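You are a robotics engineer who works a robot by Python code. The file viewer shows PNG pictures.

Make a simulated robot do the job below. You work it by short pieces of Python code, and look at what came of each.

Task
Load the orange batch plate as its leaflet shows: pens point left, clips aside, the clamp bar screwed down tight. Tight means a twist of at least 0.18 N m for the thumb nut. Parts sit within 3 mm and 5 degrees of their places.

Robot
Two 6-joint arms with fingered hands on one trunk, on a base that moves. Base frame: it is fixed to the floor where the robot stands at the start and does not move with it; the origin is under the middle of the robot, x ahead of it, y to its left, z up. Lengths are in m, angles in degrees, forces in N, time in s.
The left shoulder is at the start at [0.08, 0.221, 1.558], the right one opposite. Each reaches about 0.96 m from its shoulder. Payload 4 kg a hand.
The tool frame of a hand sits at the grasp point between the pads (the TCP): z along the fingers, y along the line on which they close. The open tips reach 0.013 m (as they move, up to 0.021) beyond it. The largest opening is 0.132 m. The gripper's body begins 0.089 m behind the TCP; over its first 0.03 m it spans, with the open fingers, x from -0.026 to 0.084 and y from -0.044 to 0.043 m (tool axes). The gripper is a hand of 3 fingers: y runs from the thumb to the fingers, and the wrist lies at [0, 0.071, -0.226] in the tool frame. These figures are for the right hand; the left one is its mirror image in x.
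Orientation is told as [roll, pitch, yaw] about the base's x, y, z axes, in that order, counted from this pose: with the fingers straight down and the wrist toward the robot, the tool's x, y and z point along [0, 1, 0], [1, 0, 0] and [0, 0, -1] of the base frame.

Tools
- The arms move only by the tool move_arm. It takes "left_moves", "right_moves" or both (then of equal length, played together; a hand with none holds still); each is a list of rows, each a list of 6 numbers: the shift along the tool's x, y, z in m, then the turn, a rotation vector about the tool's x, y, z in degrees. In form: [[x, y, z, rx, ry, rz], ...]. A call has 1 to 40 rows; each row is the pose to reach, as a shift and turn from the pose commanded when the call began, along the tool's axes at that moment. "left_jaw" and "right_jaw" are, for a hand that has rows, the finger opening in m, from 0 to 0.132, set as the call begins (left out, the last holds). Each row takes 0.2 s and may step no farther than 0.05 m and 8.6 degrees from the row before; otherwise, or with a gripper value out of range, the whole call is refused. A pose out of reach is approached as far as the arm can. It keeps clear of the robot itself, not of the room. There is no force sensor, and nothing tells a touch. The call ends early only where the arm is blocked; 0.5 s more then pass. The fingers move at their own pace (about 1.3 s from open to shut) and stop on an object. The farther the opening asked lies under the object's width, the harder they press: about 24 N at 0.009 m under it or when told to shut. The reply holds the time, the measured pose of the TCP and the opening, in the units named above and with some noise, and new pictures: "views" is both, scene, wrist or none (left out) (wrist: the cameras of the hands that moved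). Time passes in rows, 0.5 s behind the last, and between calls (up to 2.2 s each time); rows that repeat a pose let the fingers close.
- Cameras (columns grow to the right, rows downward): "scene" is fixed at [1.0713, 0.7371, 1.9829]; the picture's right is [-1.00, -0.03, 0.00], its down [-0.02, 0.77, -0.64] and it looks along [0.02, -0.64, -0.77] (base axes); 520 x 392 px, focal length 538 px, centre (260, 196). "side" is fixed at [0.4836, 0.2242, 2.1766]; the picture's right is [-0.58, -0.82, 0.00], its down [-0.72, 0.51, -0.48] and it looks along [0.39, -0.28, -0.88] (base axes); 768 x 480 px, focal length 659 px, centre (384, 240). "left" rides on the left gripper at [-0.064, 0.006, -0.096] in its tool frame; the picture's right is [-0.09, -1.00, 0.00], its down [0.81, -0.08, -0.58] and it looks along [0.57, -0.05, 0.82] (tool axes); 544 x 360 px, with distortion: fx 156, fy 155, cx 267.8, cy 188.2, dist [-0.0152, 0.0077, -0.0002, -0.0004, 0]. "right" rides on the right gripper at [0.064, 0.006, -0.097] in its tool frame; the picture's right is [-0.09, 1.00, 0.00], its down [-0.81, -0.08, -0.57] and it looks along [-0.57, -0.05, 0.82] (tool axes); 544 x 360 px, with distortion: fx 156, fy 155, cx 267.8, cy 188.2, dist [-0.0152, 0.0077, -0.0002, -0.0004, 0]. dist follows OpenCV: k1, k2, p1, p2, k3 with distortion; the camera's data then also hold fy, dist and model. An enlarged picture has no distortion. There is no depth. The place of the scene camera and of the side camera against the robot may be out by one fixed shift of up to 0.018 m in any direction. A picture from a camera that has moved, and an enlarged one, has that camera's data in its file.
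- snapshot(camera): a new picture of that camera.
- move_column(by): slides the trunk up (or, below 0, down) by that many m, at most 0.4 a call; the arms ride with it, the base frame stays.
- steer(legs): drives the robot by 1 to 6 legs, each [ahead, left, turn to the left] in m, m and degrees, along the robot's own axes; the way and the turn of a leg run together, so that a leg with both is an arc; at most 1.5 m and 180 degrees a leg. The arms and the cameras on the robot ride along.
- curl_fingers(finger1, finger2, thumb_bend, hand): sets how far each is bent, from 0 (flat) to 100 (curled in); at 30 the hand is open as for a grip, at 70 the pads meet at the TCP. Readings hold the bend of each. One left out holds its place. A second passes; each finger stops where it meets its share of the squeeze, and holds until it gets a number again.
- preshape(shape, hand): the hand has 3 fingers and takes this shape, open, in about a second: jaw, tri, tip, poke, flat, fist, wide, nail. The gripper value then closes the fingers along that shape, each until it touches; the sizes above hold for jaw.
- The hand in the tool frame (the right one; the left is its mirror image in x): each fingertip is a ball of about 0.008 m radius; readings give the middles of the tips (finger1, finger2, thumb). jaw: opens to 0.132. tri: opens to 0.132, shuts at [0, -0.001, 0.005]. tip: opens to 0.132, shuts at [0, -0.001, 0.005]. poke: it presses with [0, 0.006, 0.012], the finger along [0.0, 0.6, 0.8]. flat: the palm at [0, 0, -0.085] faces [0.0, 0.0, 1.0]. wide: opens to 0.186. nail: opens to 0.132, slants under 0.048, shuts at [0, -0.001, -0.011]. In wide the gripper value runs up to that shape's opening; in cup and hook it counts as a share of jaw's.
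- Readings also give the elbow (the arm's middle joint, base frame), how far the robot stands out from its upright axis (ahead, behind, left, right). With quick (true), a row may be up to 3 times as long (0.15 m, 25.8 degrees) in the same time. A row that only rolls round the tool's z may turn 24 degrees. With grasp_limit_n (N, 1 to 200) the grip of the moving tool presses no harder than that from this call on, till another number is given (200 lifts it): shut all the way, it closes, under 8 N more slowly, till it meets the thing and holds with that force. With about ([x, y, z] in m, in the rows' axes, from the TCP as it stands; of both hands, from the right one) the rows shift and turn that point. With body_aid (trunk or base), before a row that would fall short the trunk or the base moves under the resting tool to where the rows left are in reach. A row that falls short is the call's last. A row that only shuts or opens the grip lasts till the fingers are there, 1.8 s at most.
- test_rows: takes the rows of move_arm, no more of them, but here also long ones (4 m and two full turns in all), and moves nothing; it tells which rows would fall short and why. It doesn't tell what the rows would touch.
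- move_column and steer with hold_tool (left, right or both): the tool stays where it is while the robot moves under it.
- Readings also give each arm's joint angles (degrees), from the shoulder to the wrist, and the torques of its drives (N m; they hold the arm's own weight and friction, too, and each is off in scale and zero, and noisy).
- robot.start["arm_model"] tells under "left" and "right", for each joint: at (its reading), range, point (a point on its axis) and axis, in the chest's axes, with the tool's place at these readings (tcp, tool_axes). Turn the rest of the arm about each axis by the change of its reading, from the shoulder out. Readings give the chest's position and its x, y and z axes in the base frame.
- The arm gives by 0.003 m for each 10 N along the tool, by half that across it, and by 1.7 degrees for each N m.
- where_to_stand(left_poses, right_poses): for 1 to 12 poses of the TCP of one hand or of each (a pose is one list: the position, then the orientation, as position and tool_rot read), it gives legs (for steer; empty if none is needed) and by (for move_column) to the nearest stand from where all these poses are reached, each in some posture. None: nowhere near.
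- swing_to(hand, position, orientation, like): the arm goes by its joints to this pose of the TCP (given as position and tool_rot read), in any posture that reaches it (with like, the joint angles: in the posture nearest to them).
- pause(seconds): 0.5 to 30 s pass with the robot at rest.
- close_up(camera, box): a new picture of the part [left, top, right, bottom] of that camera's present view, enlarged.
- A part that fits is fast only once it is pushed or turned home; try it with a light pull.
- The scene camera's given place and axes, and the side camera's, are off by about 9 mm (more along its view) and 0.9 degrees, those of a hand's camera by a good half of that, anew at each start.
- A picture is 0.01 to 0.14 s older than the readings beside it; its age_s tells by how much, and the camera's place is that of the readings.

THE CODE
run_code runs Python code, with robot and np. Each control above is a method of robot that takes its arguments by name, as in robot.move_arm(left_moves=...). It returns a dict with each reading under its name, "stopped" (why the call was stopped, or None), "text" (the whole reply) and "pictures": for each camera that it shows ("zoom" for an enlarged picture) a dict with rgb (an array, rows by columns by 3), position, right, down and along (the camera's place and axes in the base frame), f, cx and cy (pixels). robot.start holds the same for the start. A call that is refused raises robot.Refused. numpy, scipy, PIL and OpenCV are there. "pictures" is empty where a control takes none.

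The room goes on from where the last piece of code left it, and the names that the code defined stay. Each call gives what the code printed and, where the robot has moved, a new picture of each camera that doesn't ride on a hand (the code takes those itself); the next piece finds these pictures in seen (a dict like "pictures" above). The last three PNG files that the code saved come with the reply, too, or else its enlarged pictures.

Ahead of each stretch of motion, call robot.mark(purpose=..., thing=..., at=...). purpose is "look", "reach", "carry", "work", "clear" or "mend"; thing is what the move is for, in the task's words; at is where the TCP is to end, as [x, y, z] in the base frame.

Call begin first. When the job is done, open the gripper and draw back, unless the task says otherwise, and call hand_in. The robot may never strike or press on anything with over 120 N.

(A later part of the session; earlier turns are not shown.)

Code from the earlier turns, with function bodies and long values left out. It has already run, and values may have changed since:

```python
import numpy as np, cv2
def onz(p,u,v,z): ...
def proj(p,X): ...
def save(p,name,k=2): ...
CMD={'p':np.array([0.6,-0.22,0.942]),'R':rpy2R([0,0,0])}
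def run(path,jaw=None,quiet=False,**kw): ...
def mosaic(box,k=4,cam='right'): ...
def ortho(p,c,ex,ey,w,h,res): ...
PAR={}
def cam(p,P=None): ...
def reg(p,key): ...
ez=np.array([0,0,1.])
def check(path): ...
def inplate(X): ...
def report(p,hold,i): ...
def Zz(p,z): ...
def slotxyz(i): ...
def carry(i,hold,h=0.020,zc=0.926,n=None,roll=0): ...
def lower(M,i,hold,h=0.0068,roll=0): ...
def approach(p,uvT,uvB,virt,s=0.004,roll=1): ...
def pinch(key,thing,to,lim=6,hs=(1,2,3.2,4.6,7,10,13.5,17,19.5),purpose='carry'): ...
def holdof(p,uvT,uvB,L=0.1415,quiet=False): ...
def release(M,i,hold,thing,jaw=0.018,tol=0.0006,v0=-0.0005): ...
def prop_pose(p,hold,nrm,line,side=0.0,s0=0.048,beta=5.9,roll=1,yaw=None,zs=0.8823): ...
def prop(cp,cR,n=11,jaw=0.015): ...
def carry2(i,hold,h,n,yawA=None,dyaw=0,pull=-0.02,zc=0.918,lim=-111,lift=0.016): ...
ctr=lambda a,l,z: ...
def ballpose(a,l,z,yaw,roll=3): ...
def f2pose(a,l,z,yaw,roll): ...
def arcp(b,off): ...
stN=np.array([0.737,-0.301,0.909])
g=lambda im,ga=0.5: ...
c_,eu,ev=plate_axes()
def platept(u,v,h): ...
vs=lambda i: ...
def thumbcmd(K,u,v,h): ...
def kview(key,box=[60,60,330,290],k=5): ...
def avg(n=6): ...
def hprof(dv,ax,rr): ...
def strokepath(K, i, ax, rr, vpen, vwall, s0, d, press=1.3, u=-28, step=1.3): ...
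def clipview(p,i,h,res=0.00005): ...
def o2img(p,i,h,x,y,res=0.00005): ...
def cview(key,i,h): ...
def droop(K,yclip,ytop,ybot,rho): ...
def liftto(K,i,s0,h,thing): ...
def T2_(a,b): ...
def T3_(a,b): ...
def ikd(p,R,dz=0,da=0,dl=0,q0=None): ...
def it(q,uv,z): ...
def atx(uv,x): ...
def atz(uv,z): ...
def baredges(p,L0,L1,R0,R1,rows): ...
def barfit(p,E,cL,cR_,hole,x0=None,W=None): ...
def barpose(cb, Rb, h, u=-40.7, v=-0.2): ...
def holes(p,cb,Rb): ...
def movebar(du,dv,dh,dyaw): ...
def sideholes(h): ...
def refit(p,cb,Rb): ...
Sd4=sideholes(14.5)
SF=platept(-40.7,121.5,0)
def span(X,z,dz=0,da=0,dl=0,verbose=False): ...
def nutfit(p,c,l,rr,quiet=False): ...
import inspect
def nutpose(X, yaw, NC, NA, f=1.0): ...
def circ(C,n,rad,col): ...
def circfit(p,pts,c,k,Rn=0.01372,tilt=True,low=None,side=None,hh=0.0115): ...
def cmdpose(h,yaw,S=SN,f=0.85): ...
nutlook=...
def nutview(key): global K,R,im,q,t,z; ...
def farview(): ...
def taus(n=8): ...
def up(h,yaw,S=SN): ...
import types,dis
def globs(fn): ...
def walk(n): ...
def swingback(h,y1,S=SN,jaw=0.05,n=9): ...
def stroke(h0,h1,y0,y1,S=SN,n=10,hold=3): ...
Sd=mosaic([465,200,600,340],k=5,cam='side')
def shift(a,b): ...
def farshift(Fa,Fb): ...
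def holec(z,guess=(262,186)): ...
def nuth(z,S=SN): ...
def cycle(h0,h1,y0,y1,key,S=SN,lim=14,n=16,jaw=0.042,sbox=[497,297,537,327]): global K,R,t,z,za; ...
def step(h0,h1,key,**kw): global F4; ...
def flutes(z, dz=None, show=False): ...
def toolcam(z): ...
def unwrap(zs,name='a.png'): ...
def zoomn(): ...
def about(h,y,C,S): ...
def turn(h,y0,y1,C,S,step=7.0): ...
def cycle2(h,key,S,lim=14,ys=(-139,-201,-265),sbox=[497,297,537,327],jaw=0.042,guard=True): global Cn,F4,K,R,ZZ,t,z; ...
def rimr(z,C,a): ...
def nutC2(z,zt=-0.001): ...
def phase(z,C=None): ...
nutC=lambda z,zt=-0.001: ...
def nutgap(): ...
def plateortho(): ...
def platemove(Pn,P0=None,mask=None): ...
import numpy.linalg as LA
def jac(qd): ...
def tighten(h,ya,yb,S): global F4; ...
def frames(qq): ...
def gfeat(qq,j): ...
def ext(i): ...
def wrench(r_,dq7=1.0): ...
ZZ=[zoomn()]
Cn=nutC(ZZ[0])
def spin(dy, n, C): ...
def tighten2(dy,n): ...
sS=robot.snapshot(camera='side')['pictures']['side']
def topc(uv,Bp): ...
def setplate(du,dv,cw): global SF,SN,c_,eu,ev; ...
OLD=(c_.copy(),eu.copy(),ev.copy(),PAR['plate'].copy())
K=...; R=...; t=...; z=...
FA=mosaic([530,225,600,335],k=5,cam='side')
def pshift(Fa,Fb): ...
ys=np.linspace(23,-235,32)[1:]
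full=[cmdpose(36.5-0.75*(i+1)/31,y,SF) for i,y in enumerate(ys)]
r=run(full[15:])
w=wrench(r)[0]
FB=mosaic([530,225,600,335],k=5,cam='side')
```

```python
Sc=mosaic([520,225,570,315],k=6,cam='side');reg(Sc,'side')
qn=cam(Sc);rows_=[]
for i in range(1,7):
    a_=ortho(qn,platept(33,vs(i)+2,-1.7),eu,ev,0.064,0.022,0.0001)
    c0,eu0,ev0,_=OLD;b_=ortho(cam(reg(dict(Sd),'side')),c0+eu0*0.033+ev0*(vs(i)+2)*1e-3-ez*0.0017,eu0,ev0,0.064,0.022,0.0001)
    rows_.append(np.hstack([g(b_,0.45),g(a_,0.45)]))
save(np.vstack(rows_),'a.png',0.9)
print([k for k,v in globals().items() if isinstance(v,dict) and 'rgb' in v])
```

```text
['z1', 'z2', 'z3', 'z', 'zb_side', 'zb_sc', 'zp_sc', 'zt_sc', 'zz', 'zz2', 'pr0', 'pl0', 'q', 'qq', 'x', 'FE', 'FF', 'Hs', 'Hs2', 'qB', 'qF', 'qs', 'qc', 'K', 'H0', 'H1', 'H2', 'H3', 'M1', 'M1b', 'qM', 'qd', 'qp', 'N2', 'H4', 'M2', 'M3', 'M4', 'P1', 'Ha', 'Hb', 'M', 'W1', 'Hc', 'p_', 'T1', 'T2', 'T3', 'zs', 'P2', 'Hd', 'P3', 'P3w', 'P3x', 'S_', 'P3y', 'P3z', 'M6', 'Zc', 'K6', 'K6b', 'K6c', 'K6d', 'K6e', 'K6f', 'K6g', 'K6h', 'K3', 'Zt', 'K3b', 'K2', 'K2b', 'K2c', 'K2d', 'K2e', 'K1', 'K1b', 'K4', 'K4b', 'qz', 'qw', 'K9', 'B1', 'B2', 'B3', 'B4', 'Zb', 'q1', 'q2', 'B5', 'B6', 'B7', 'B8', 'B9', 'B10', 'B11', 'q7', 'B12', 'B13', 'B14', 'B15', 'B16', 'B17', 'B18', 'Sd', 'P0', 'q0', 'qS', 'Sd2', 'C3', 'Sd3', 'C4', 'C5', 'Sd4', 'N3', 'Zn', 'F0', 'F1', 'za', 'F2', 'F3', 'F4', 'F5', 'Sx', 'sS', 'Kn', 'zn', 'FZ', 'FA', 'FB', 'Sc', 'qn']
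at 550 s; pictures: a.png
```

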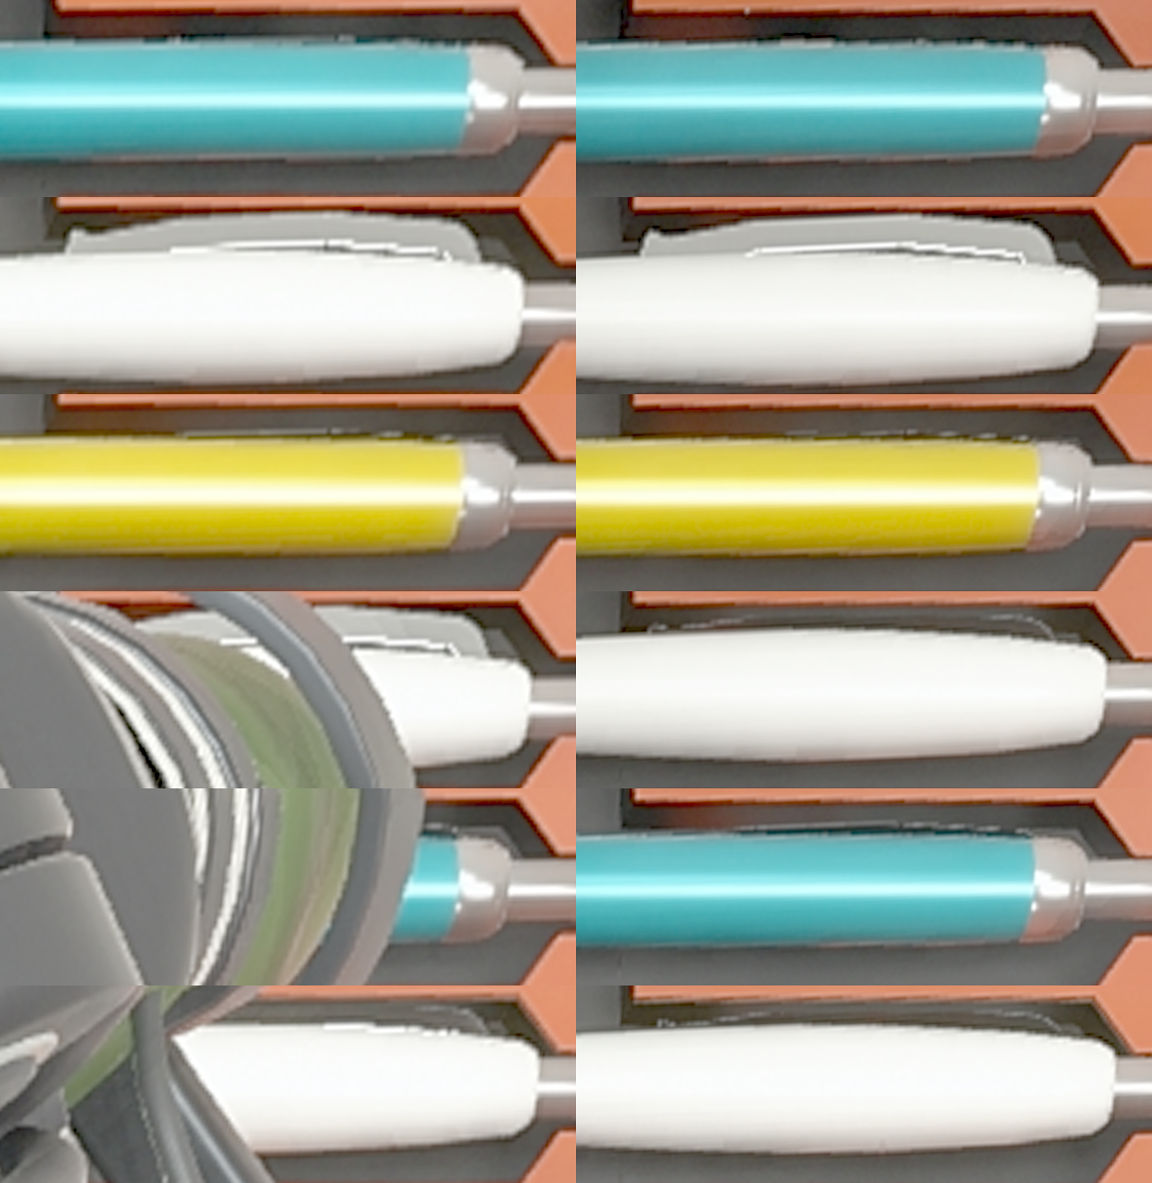

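```python
sp=np.array(sS['position'])
for k,v in list(globals().items()):
    if isinstance(v,dict) and 'rgb' in v and 'position' in v and LA.norm(np.array(v['position'])-sp)<0.02:
        uv=proj(cam(reg(dict(v),'side')),np.array([platept(33,vs(4),0),platept(33,vs(6),0)]));H_,W_=v['rgb'].shape[:2]
        print(k,v['rgb'].shape,round(v['f']),v['r']['time_s'] if 'r' in v else None,[(0<a<W_ and 0<b<H_) for a,b in uv])
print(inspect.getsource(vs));print(PAR['shape'],PAR['rad'])
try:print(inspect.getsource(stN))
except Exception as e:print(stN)
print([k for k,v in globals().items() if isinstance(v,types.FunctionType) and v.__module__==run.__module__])
```

```text
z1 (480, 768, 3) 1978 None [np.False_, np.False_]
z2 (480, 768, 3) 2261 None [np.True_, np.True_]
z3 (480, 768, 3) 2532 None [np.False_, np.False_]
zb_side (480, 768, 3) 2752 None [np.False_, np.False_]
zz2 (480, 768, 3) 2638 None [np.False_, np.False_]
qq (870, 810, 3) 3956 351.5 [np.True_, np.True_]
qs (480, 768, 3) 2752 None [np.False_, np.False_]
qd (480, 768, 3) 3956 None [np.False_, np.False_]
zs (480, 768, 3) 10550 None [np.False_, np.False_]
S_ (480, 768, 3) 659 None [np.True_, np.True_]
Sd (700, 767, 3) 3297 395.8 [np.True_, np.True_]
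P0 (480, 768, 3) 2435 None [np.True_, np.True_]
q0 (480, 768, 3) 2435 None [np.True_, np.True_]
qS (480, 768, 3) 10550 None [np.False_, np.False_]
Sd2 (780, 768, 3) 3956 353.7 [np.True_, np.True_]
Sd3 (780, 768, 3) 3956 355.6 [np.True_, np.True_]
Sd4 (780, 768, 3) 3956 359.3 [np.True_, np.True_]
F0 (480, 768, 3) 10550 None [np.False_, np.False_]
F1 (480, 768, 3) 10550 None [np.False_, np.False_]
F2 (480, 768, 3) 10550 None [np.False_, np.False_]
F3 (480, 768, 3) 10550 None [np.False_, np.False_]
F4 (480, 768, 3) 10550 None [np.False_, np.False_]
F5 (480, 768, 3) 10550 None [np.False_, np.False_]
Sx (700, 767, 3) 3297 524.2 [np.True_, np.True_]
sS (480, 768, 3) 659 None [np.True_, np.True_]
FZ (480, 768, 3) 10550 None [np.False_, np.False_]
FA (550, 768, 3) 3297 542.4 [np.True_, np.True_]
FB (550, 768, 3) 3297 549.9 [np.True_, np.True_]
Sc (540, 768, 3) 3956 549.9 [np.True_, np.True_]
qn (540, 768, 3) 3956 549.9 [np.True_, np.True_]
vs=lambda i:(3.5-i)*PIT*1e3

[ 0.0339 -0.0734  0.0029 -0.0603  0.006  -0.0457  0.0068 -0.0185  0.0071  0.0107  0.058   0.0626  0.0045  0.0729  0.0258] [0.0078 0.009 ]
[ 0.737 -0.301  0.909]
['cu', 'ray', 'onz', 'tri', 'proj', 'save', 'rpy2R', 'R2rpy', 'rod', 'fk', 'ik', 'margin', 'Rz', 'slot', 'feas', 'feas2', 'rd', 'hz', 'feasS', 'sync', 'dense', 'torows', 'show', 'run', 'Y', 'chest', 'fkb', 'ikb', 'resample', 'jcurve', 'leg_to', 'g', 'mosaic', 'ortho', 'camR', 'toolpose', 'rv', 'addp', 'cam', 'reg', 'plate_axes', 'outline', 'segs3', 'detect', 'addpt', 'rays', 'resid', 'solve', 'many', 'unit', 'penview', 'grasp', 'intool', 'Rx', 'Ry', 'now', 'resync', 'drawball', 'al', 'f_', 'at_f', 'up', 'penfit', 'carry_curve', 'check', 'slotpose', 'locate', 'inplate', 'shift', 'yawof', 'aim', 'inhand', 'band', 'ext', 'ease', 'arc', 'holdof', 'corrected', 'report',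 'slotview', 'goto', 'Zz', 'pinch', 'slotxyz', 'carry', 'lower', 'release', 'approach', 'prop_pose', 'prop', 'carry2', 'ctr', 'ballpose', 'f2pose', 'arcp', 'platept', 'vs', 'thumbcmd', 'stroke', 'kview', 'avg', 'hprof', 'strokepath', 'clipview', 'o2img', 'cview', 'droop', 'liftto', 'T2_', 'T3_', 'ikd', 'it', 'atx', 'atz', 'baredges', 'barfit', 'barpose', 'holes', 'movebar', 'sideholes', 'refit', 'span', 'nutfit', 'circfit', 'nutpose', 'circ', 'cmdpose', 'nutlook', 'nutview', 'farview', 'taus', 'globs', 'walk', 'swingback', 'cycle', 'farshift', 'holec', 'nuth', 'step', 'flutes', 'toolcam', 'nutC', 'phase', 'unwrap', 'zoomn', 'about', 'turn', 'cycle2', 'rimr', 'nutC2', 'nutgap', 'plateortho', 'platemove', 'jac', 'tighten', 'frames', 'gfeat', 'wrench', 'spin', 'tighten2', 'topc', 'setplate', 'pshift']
at 550 s; pictures: none, as the robot has not moved
```

```python
rows_=[]
for i in range(1,7):
    a_=ortho(qn,platept(40,vs(i)+2,-1.7),eu,ev,0.064,0.022,0.0001)
    b_=ortho(cam(reg(dict(Sd4),'side')),c0+eu0*0.040+ev0*(vs(i)+2)*1e-3-ez*0.0017,eu0,ev0,0.064,0.022,0.0001)
    rows_.append(np.hstack([g(b_,0.4),g(a_,0.4)]))
save(np.vstack(rows_),'a.png',0.9)
```

```text
at 550 s; pictures: a.png
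```

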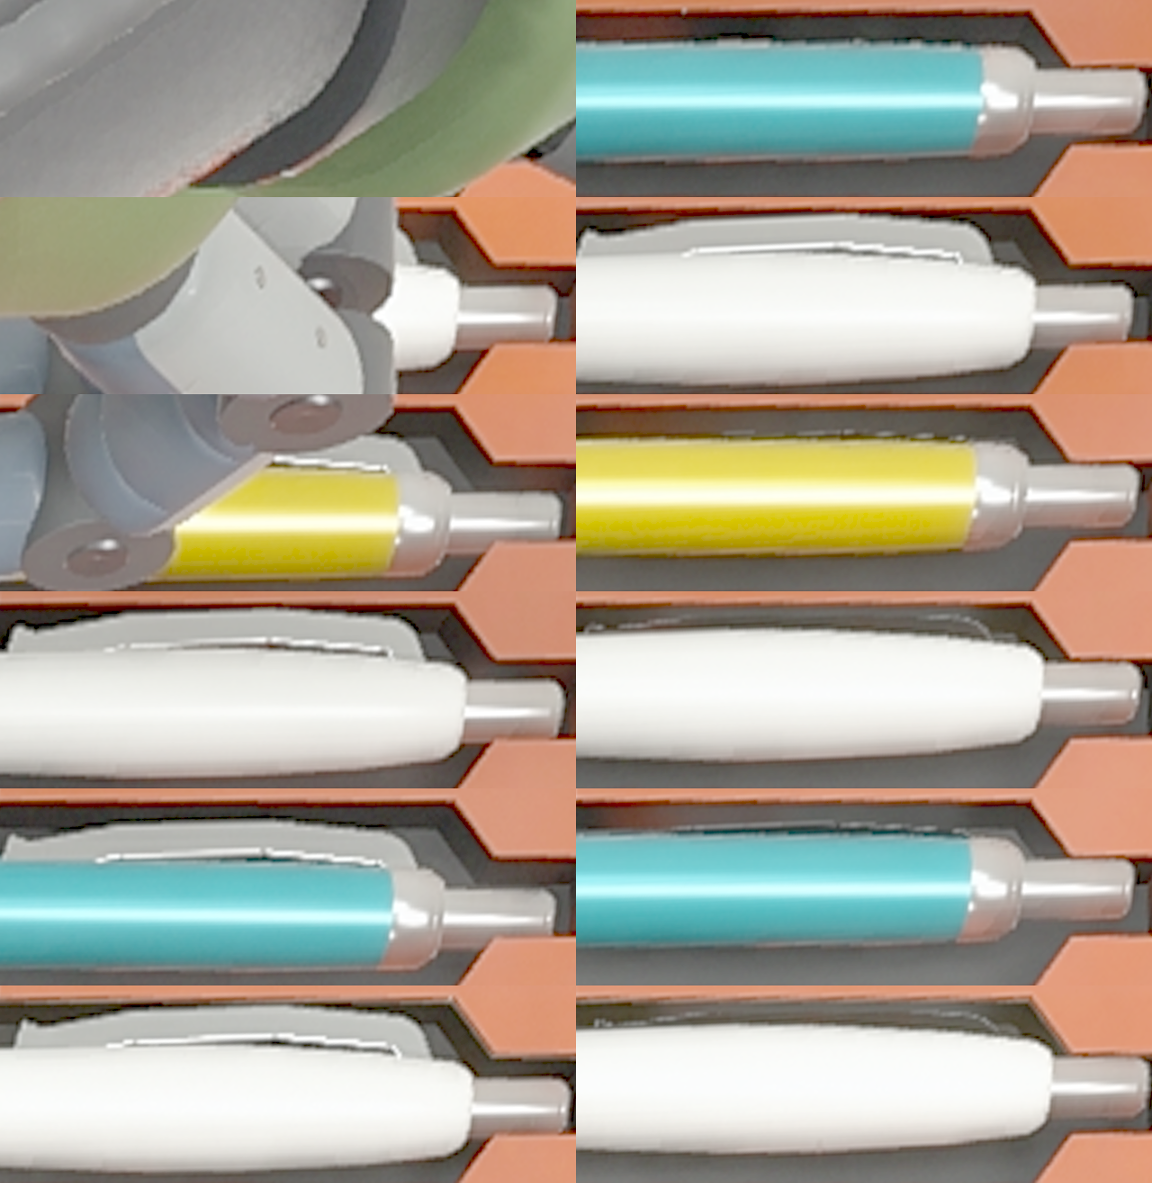

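```python
tiles=[]
for k in ('z1','z3','zb_side','zz2','qd','zz','zb_sc','zp_sc','zt_sc'):
    v=globals()[k];im_=cv2.resize(v['rgb'],(384,240));cv2.putText(im_,k,(5,20),0,0.7,(255,0,0),2);tiles.append(im_)
save(np.vstack([np.hstack(tiles[i:i+3]) for i in (0,3,6)]),'a.png',1)
pl=robot.snapshot(camera='left')['pictures']['left'];save(pl,'b.png',2)
```

```text
at 550 s; pictures: a.png, b.png
```

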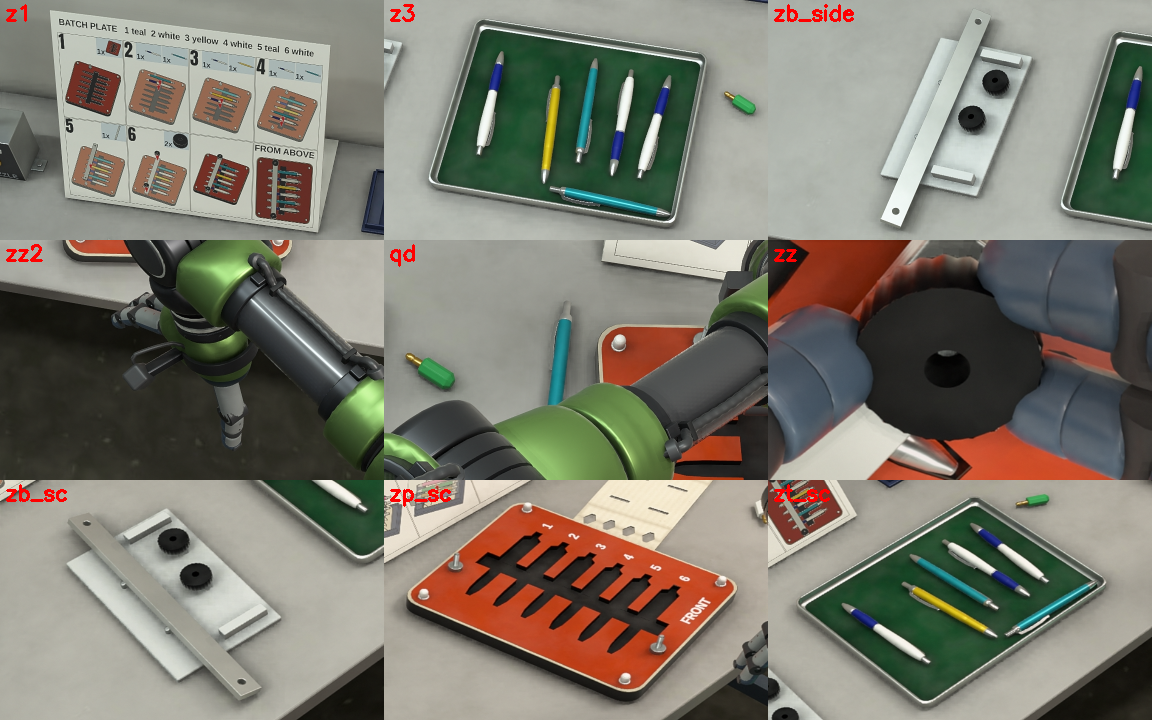

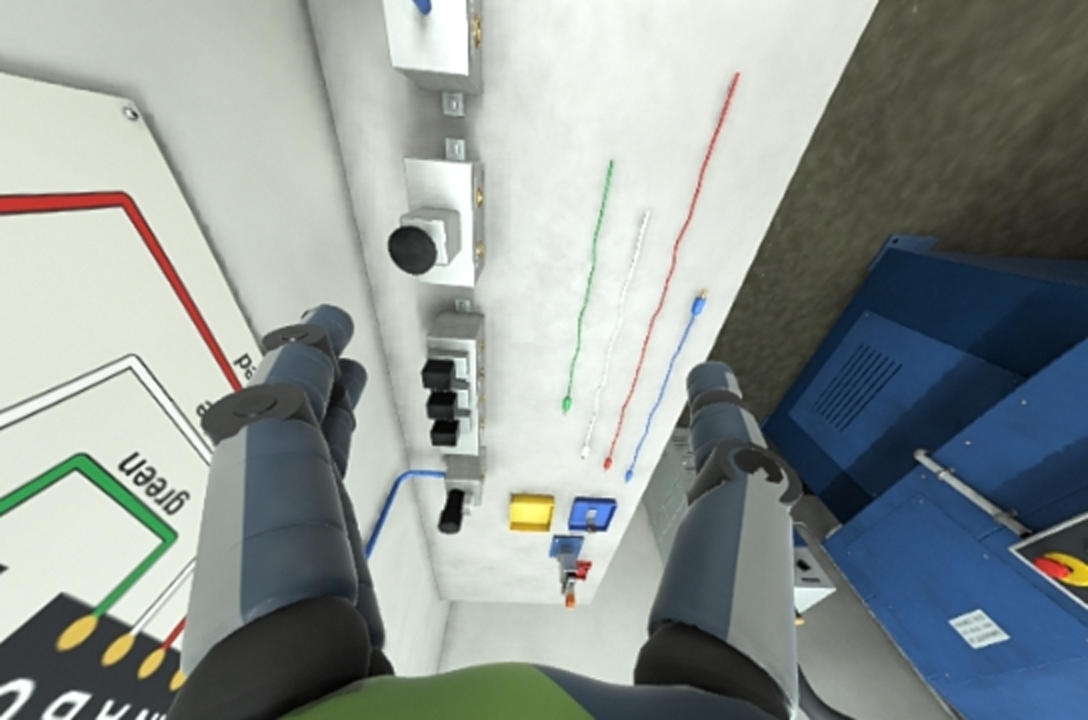

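```python
OFF=np.array([0.0001,0.0005,0.0])
def longstroke(top,y0,y1,key,lim=11):
    global ZZ,Cn,K,z,t,R,FB
    pth=swingback(top-0.2,y0,SF,n=23)
    if not check(pth):return
    r=run(pth,jaw=0.046,quick=True,quiet=True)
    if r['stopped']:return
    r=run([pth[-1]]*2,jaw=0.0,grasp_limit_n=lim)
    ZZ=[zoomn()];Cn=nutC(ZZ[0]);print('nut in tool',(Cn*1e3).round(1),holec(ZZ[0]));w=wrench(r,0)[0];print('F base',(CMD['R']@w[:3]).round(1))
    if r['stopped'] or abs(r['right_grip_width']-0.02)>0.005 or LA.norm(Cn[:2])>0.003:
        save(g(ZZ[0]['rgb'],0.5),'b.png',2);return
    n=int(np.ceil((y0-y1)/8.5));ys=np.linspace(y0,y1,n+1)[1:];pth=[about(top-0.4-(y0-y)/360,y,Cn,SF) for y in ys]
    r=run(pth);w=wrench(r)[0];print('F base',(CMD['R']@w[:3]).round(1),'M',w[3:].round(2))
    K,z,t,R=nutlook(key);ZZ.append(z);nuth(z,SF);print([phase(x) for x in ZZ])
    save(g(np.hstack([x['rgb'][40:290,140:380] for x in ZZ]),0.5),'b.png',2.5)
    FB=mosaic([530,225,600,335],k=5,cam='side');print(pshift(FA,FB))
longstroke(35.6,98,-235,'fG')
```

```text
25 rows; min [  13.    7.    0.   37.  -40. -112. -156.    0.] max [ 30.  35.   0.  80.  40. -49. 159.   0.]
every row is in reach
t 558.5 stop None pos [0.935, -0.4464, 0.9149] rot [0.0, -0.2, 97.9] w 0.0203 
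  q [19.2, 6.3, 0.0, 79.8, -15.2, -48.4, -156.0] tau [-0.81, 12.8, -0.19, 9.25, 0.03, 0.43, -0.09] chest [0.8479, 0.2133, 1.5735] 
  tips [[0.0116, 0.0154, 0.0052], [-0.0119, 0.017, 0.0043], [0.0, -0.0187, 0.0025]] [66.0, 65.0, 63.0]
  err mm [-1.3236 -2.5729 -4.3733] deg [ 0.1981  0.0277 -0.1   ]
nut in tool [-2.3  0.1 -1. ] (np.float64(258.0), np.float64(192.0))
F base [0.5 0.2 1.9]
t 567.3 stop None pos [0.9342, -0.4456, 0.9152] rot [0.0, 0.0, 124.9] w 0.0193 
  q [23.9, 6.2, 0.0, 79.8, 12.3, -47.3, 160.9] tau [1.06, 13.13, -0.33, 9.58, -0.61, 0.82, -0.43] chest [0.8485, 0.2141, 1.5722] 
  tips [[0.0113, 0.0144, 0.0052], [-0.012, 0.0154, 0.0052], [0.0005, -0.019, 0.0032]] [66.0, 65.0, 63.0]
  err mm [-0.3215 -0.418  -2.9483] deg [ 0.   0.  -0.1]
F base [-2.9 -2.7  1.2] M [-0.    0.03  0.06]
fG edges 26 rms px 0.15 corr [-0.05  1.04  1.43 -0.89  0.14  0.37]
tool in plate [-39.2 121.1  32.2] [  0.1  -0.  124.8]
hole px (np.float64(255.0), np.float64(196.0)) nut top h 34.1 miss px 4.9
[(-5.6, 0.044), (0.4, 0.048)]
{'far': array([0.12, 0.01]), 'mid': array([ 0.07, -0.  ]), 'cw': np.float64(0.02)}
at 567 s; pictures: scene, side, b.png
```

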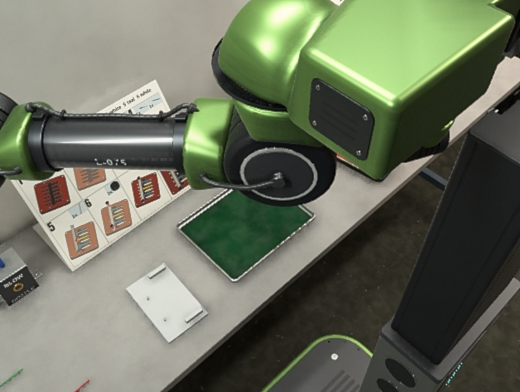

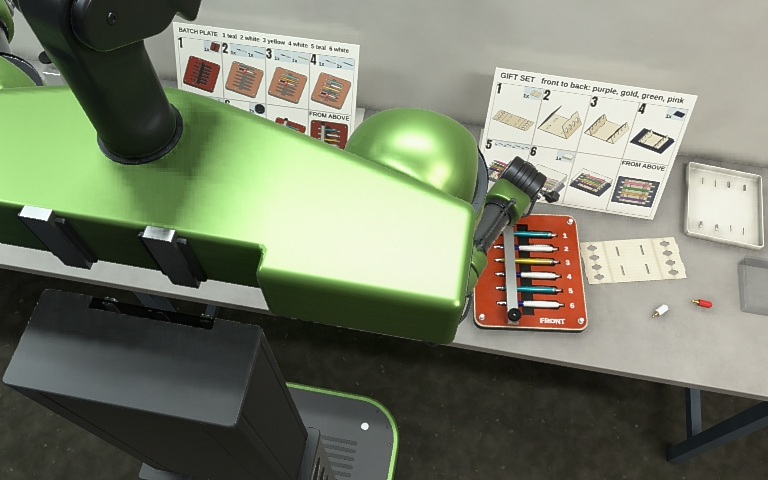

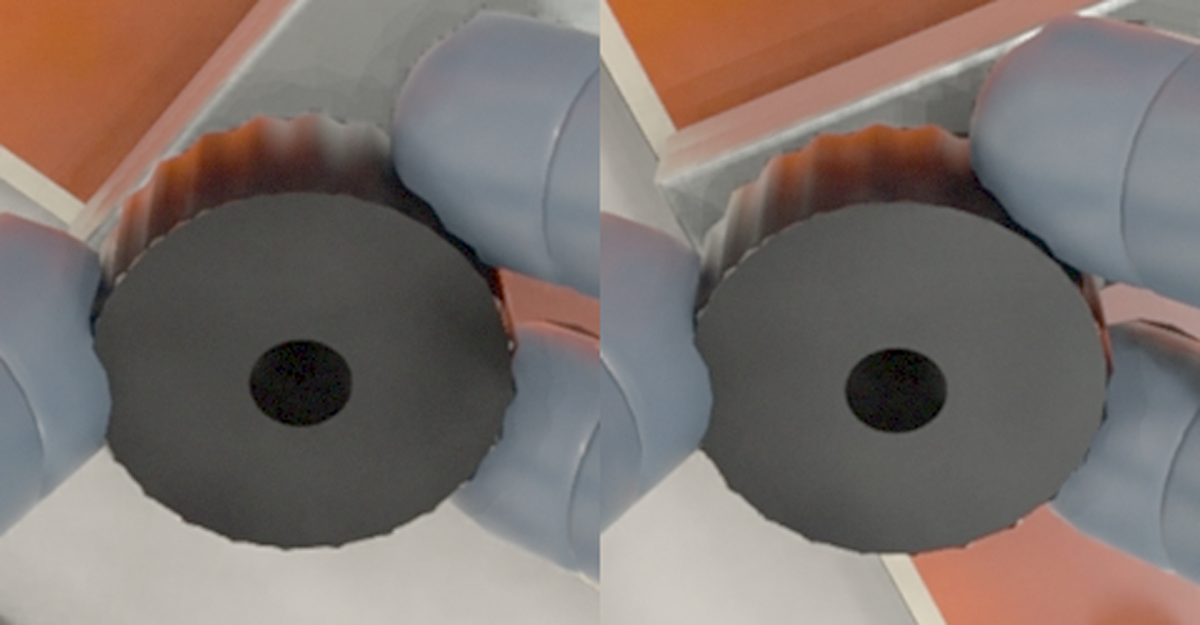

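```python
nutC=lambda z,zt=-0.0018:nutC2(z,zt)-np.array([0.0003,0,0])
longstroke(34.7+1.2,98,-235,'fH')
```

```text
25 rows; min [  13.    7.    0.   38.  -40. -112. -156.    0.] max [ 30.  35.   0.  80.  40. -48. 161.   0.]
every row is in reach
t 575.3 stop None pos [0.9339, -0.4453, 0.9165] rot [0.2, 0.1, 97.9] w 0.0186 
  q [19.3, 6.2, 0.0, 79.9, -14.9, -48.4, -156.3] tau [0.05, 12.69, -0.27, 8.59, 0.01, 0.37, -0.1] chest [0.848, 0.2138, 1.5722] 
  tips [[0.0116, 0.0153, 0.0056], [-0.0115, 0.0171, 0.0065], [0.0007, -0.0205, 0.004]] [66.0, 65.0, 63.0]
  err mm [-2.4236 -1.4729 -3.0733] deg [-0.1267  0.1842 -0.1002]
nut in tool [-1.3 -0.4 -1.8] (np.float64(254.5), np.float64(193.0))
F base [ 0.2 -0.4  0.3]
t 583.9 stop None pos [0.9343, -0.4471, 0.915] rot [-0.3, -0.2, 125.1] w 0.0192 
  q [24.1, 6.3, 0.0, 79.7, 13.0, -47.7, 160.2] tau [-1.27, 11.22, -0.14, 8.91, 0.42, -0.03, 0.05] chest [0.8471, 0.2135, 1.5722] 
  tips [[0.0115, 0.0141, 0.0041], [-0.0117, 0.0165, 0.0048], [0.0007, -0.0205, 0.004]] [67.0, 65.0, 63.0]
  err mm [-0.6905 -2.883  -3.4483] deg [ 0.336  -0.1307  0.0995]
F base [0.1 2.4 2.1] M [-0.    0.03  0.05]
fH edges 27 rms px 0.14 corr [ 0.07  0.77 -0.17 -1.68 -0.07  3.68]
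tool in plate [-39.9 121.2  32. ] [ -0.3  -0.1 125.4]
hole px (np.float64(255.0), np.float64(192.0)) nut top h 33.7 miss px 3.9
[(3.3, 0.039), (-3.9, 0.038)]
{'far': array([1.37, 0.  ]), 'mid': array([ 0.75, -0.2 ]), 'cw': np.float64(0.29)}
at 584 s; pictures: scene, side, b.png
```

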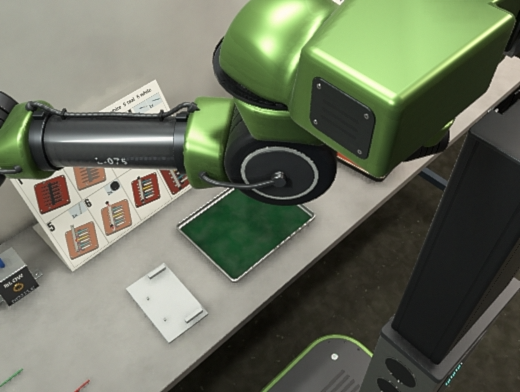

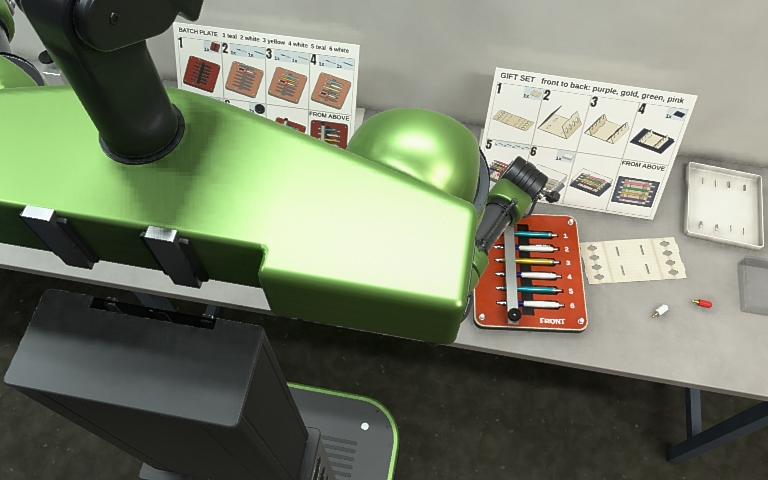

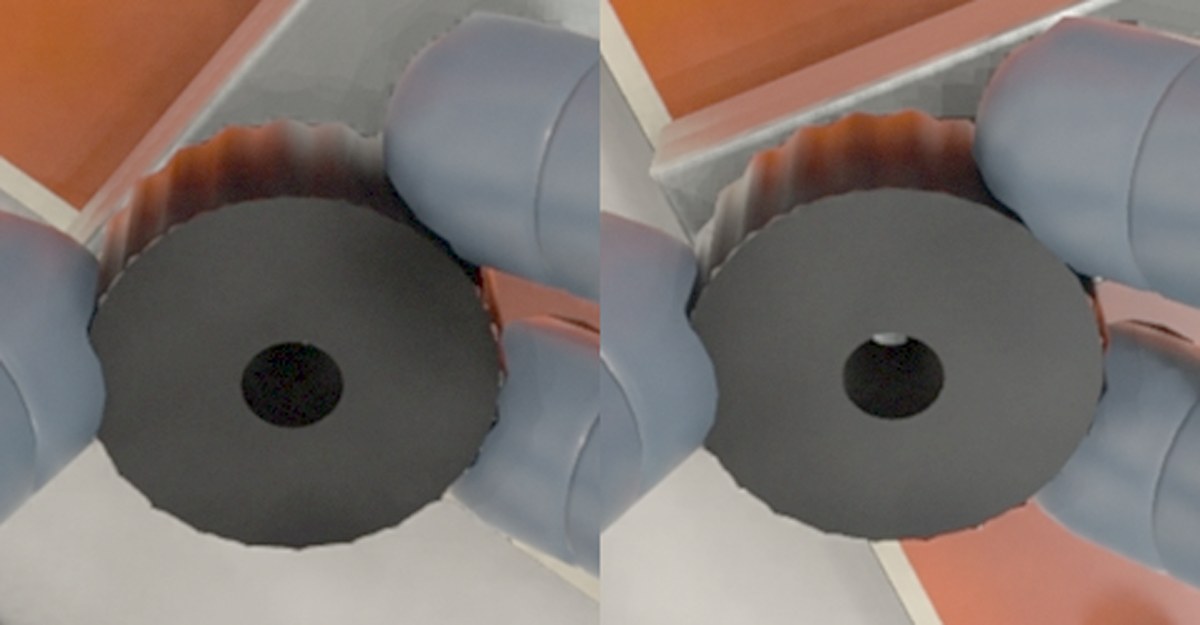

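```python
setplate(0.75,-0.2,0.29);FA=FB;OFF=np.array([0.0004,0.0008,0.0])
longstroke(33.8+1.2,98,-235,'fI',lim=10)
zz=robot.close_up(camera='right',box=[240,155,300,205])['pictures']['zoom'];save(g(zz['rgb'],0.45),'c.png',1.5)
```

```text
25 rows; min [  13.    6.    0.   37.  -40. -112. -156.    0.] max [ 30.  35.   0.  80.  40. -48. 162.   0.]
every row is in reach
t 592.2 stop None pos [0.9335, -0.4453, 0.9162] rot [0.2, -0.2, 98.1] w 0.0186 
  q [19.5, 6.4, 0.0, 79.6, -14.8, -48.4, -156.7] tau [-0.21, 12.14, -0.3, 9.09, -0.01, 0.44, -0.14] chest [0.8468, 0.214, 1.573] 
  tips [[0.0123, 0.015, 0.0056], [-0.0127, 0.0174, 0.0057], [0.0007, -0.0202, 0.0034]] [66.0, 64.0, 63.0]
  err mm [-2.307  -0.6786 -2.4733] deg [0.17   0.226  0.1003]
nut in tool [-1.5 -0.4 -1.8] (np.float64(256.0), np.float64(196.5))
F base [ 0.2 -0.3  0.9]
t 601.0 stop None pos [0.9331, -0.4464, 0.9147] rot [0.0, 0.0, 124.8] w 0.0193 
  q [24.0, 6.2, 0.0, 79.6, 12.4, -47.2, 160.7] tau [-1.48, 10.15, -0.13, 7.67, 0.53, -0.25, 0.1] chest [0.8466, 0.2137, 1.573] 
  tips [[0.0127, 0.0139, 0.0038], [-0.0123, 0.0151, 0.0046], [0.0007, -0.0202, 0.0034]] [67.0, 66.0, 63.0]
  err mm [-1.246  -1.288  -2.8483] deg [ 0.   0.  -0.2]
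F base [ 0.8  2.7 -0.6] M [-0.    0.02  0.03]
fI edges 26 rms px 0.14 corr [-0.74  0.62  0.8  -1.82  0.44 -0.13]
tool in plate [-40.  120.6  31.2] [  0.    0.1 124.9]
hole px (np.float64(253.5), np.float64(193.5)) nut top h 33.08 miss px 1.7
[(-1.8, 0.04), (4.8, 0.042)]
{'far': array([ 0.35, -0.03]), 'mid': array([ 0.19, -0.08]), 'cw': np.float64(0.08)}
at 601 s; pictures: scene, side, b.png, c.png
```

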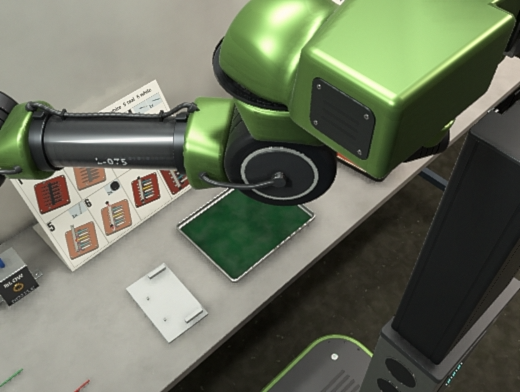

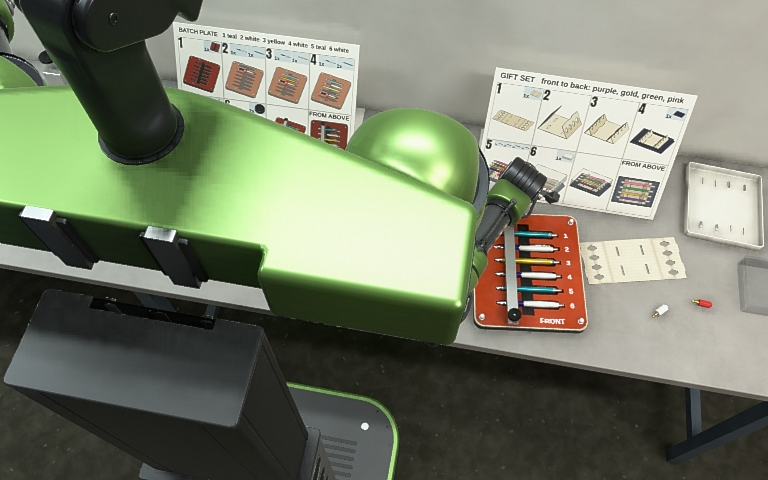

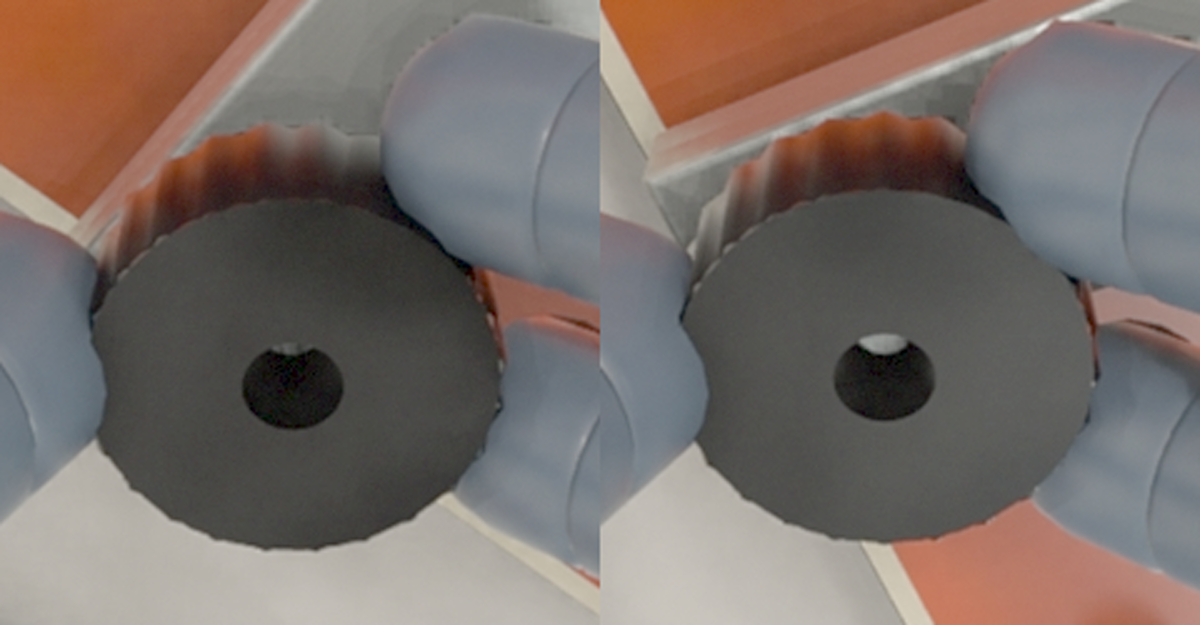

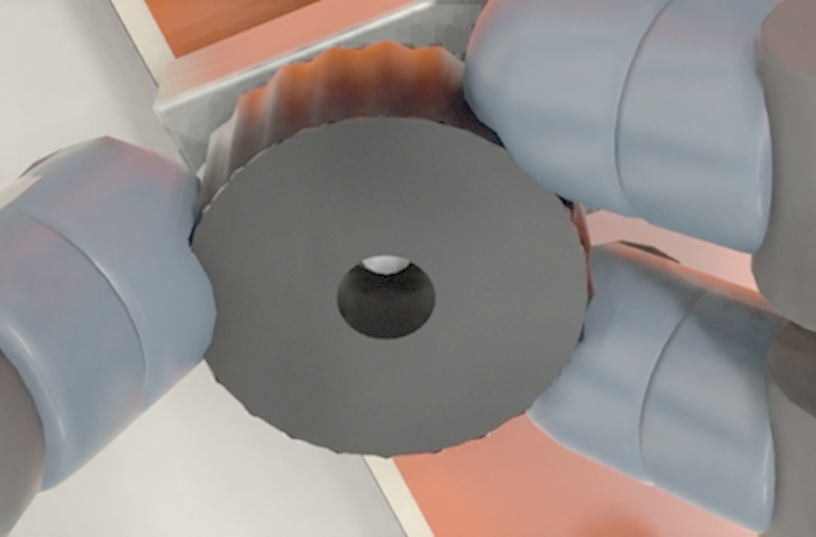

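```python
setplate(0.19,-0.08,0.08);FA=FB;OFF=np.array([0.0006,0.0006,0.0])
longstroke(32.9+1.3,98,-80,'fJ',lim=13)
zz=robot.close_up(camera='right',box=[240,155,300,205])['pictures']['zoom'];save(g(zz['rgb'],0.45),'c.png',1.5)
```

```text
25 rows; min [  13.    7.    0.   36.  -40. -111. -156.    0.] max [ 30.  35.   0.  79.  40. -47. 161.   0.]
every row is in reach
t 609.3 stop None pos [0.9336, -0.4471, 0.9154] rot [-0.1, -0.1, 98.0] w 0.0193 
  q [19.5, 6.5, 0.0, 79.5, -14.7, -48.3, -156.6] tau [-0.58, 11.7, -0.27, 8.45, 0.07, 0.33, -0.06] chest [0.8468, 0.2136, 1.573] 
  tips [[0.0117, 0.0168, 0.005], [-0.0121, 0.017, 0.0058], [0.0, -0.0188, 0.0042]] [65.0, 65.0, 63.0]
  err mm [-2.1709 -2.0062 -2.4733] deg [ 0.1129 -0.0851 -0.0001]
nut in tool [ 0.7  0.5 -1.8] (np.float64(261.5), np.float64(186.0))
F base [ 0.5 -0.1 -0.4]
t 614.2 stop None pos [0.9354, -0.4466, 0.9141] rot [-0.2, 0.2, -79.9] w 0.0186 
  q [23.5, 33.9, 0.0, 38.2, 7.7, -111.4, 11.4] tau [2.38, 18.43, -0.15, 7.11, -0.87, -0.57, 0.35] chest [0.8487, 0.2129, 1.5723] 
  tips [[0.0118, 0.0154, 0.0045], [-0.0117, 0.0159, 0.0046], [0.0, -0.0188, 0.0042]] [66.0, 66.0, 63.0]
  err mm [ 0.3777 -1.8373 -3.0788] deg [0.162  0.2318 0.1003]
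F base [-4.4 -1.4 -1.8] M [-0.    0.01  0.08]
fJ edges 31 rms px 0.18 corr [-0.66 -0.97  0.14  1.41 -0.71 -0.3 ]
tool in plate [-40.8 121.3  31.6] [ -0.1   0.2 -80. ]
hole px (np.float64(258.5), np.float64(180.0)) nut top h 31.2 miss px 0.9
[(7.4, 0.044), (1.1, 0.029)]
{'far': array([0.21, 0.02]), 'mid': array([ 0.12, -0.01]), 'cw': np.float64(0.04)}
at 614 s; pictures: scene, side, b.png, c.png
```

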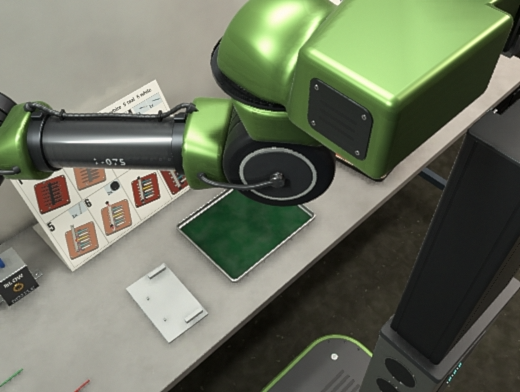

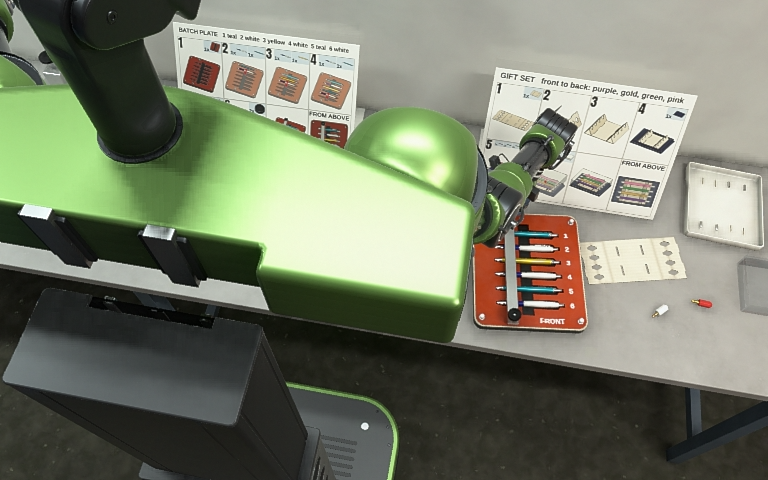

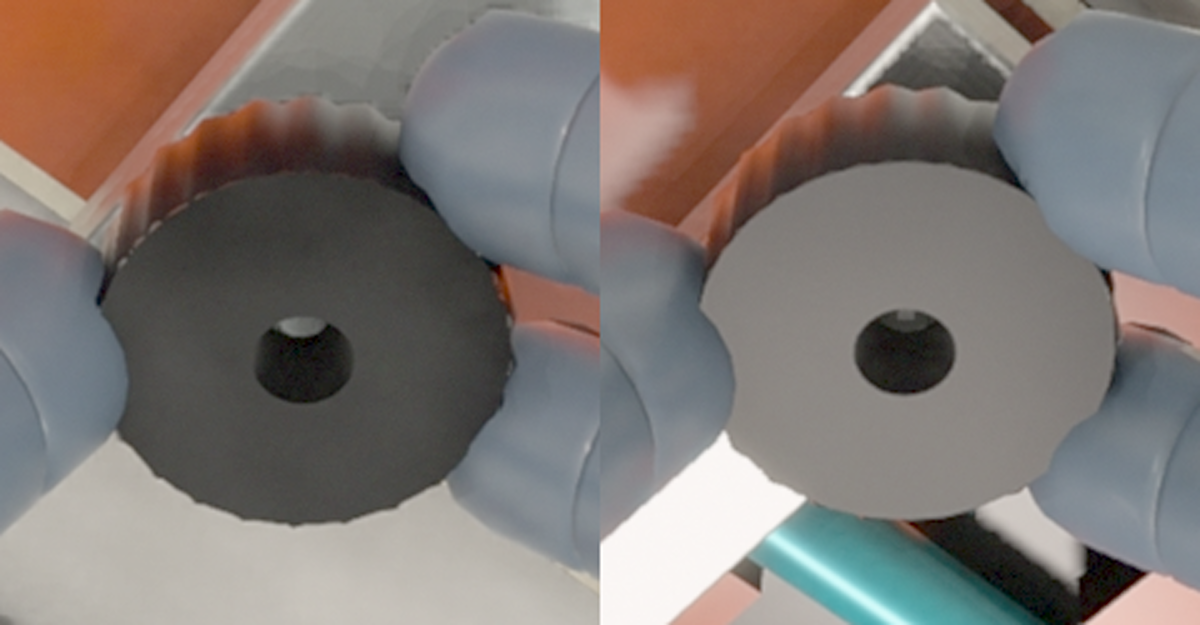

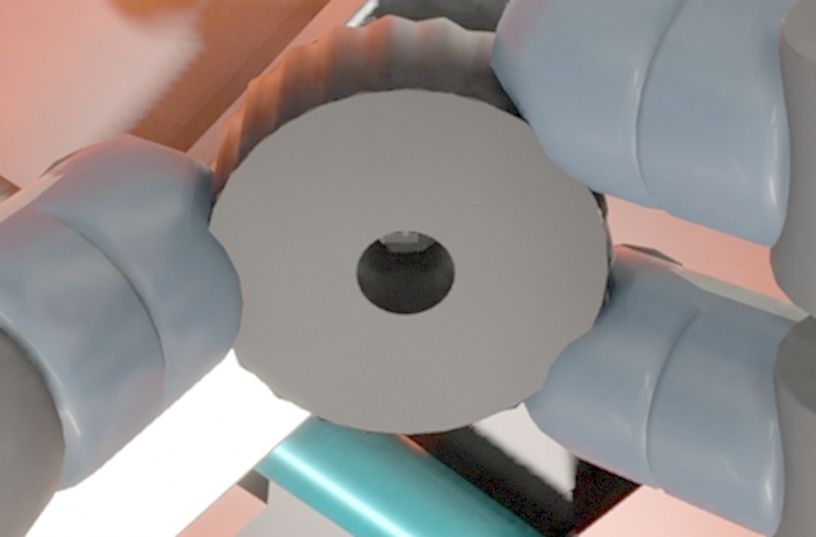

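```python
def tight3(dy,n,sh_=(0,0,0),**kw):
    global FB
    Cn_=nutC(ZZ[-1]);pth=[(p_+np.array(sh_)*1e-3*min(1,(i+1)/2),R_) for i,(p_,R_) in enumerate(spin(dy,n,Cn_))]
    r=run(pth,**kw);ZZ.append(zoomn());print('phases',[phase(x) for x in ZZ[-3:]],'C',(nutC(ZZ[-1])*1e3).round(1))
    w,s=wrench(r);print('F base',(CMD['R']@w[:3]).round(1),'M',w[3:].round(2),'sd',s[5].round(2))
    save(g(np.hstack([x['rgb'][40:290,140:380] for x in ZZ[-2:]]),0.5),'b.png',2.5);unwrap(ZZ[-3:])
    FB=mosaic([530,225,600,335],k=5,cam='side');print(pshift(FA,FB));return w
w=tight3(-37,6,(0.6,0.2,-0.1),jaw=0.0,grasp_limit_n=200)
```

```text
t 615.9 stop None pos [0.9351, -0.4455, 0.9139] rot [-0.3, 0.0, -116.7] w 0.0189 
  q [27.5, 28.3, 0.0, 47.8, 27.6, -105.5, 44.4] tau [0.96, 16.8, -0.06, 7.01, 0.21, -0.93, 0.17] chest [0.8473, 0.2127, 1.5721] 
  tips [[0.0118, 0.0154, 0.0045], [-0.0119, 0.015, 0.0045], [0.0003, -0.0186, 0.0029]] [66.0, 66.0, 63.0]
  err mm [-1.0883 -1.5569 -3.1788] deg [0.1355 0.2677 0.3   ]
phases [(7.4, 0.044), (1.1, 0.029), (-0.5, 0.054)] C [ 0.8  0.8 -1.8]
F base [-1.9  1.6  0.3] M [0.02 0.02 0.11] sd 0.05
{'far': array([0.22, 0.02]), 'mid': array([ 0.13, -0.02]), 'cw': np.float64(0.04)}
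at 616 s; pictures: scene, side, b.png, a.png
```

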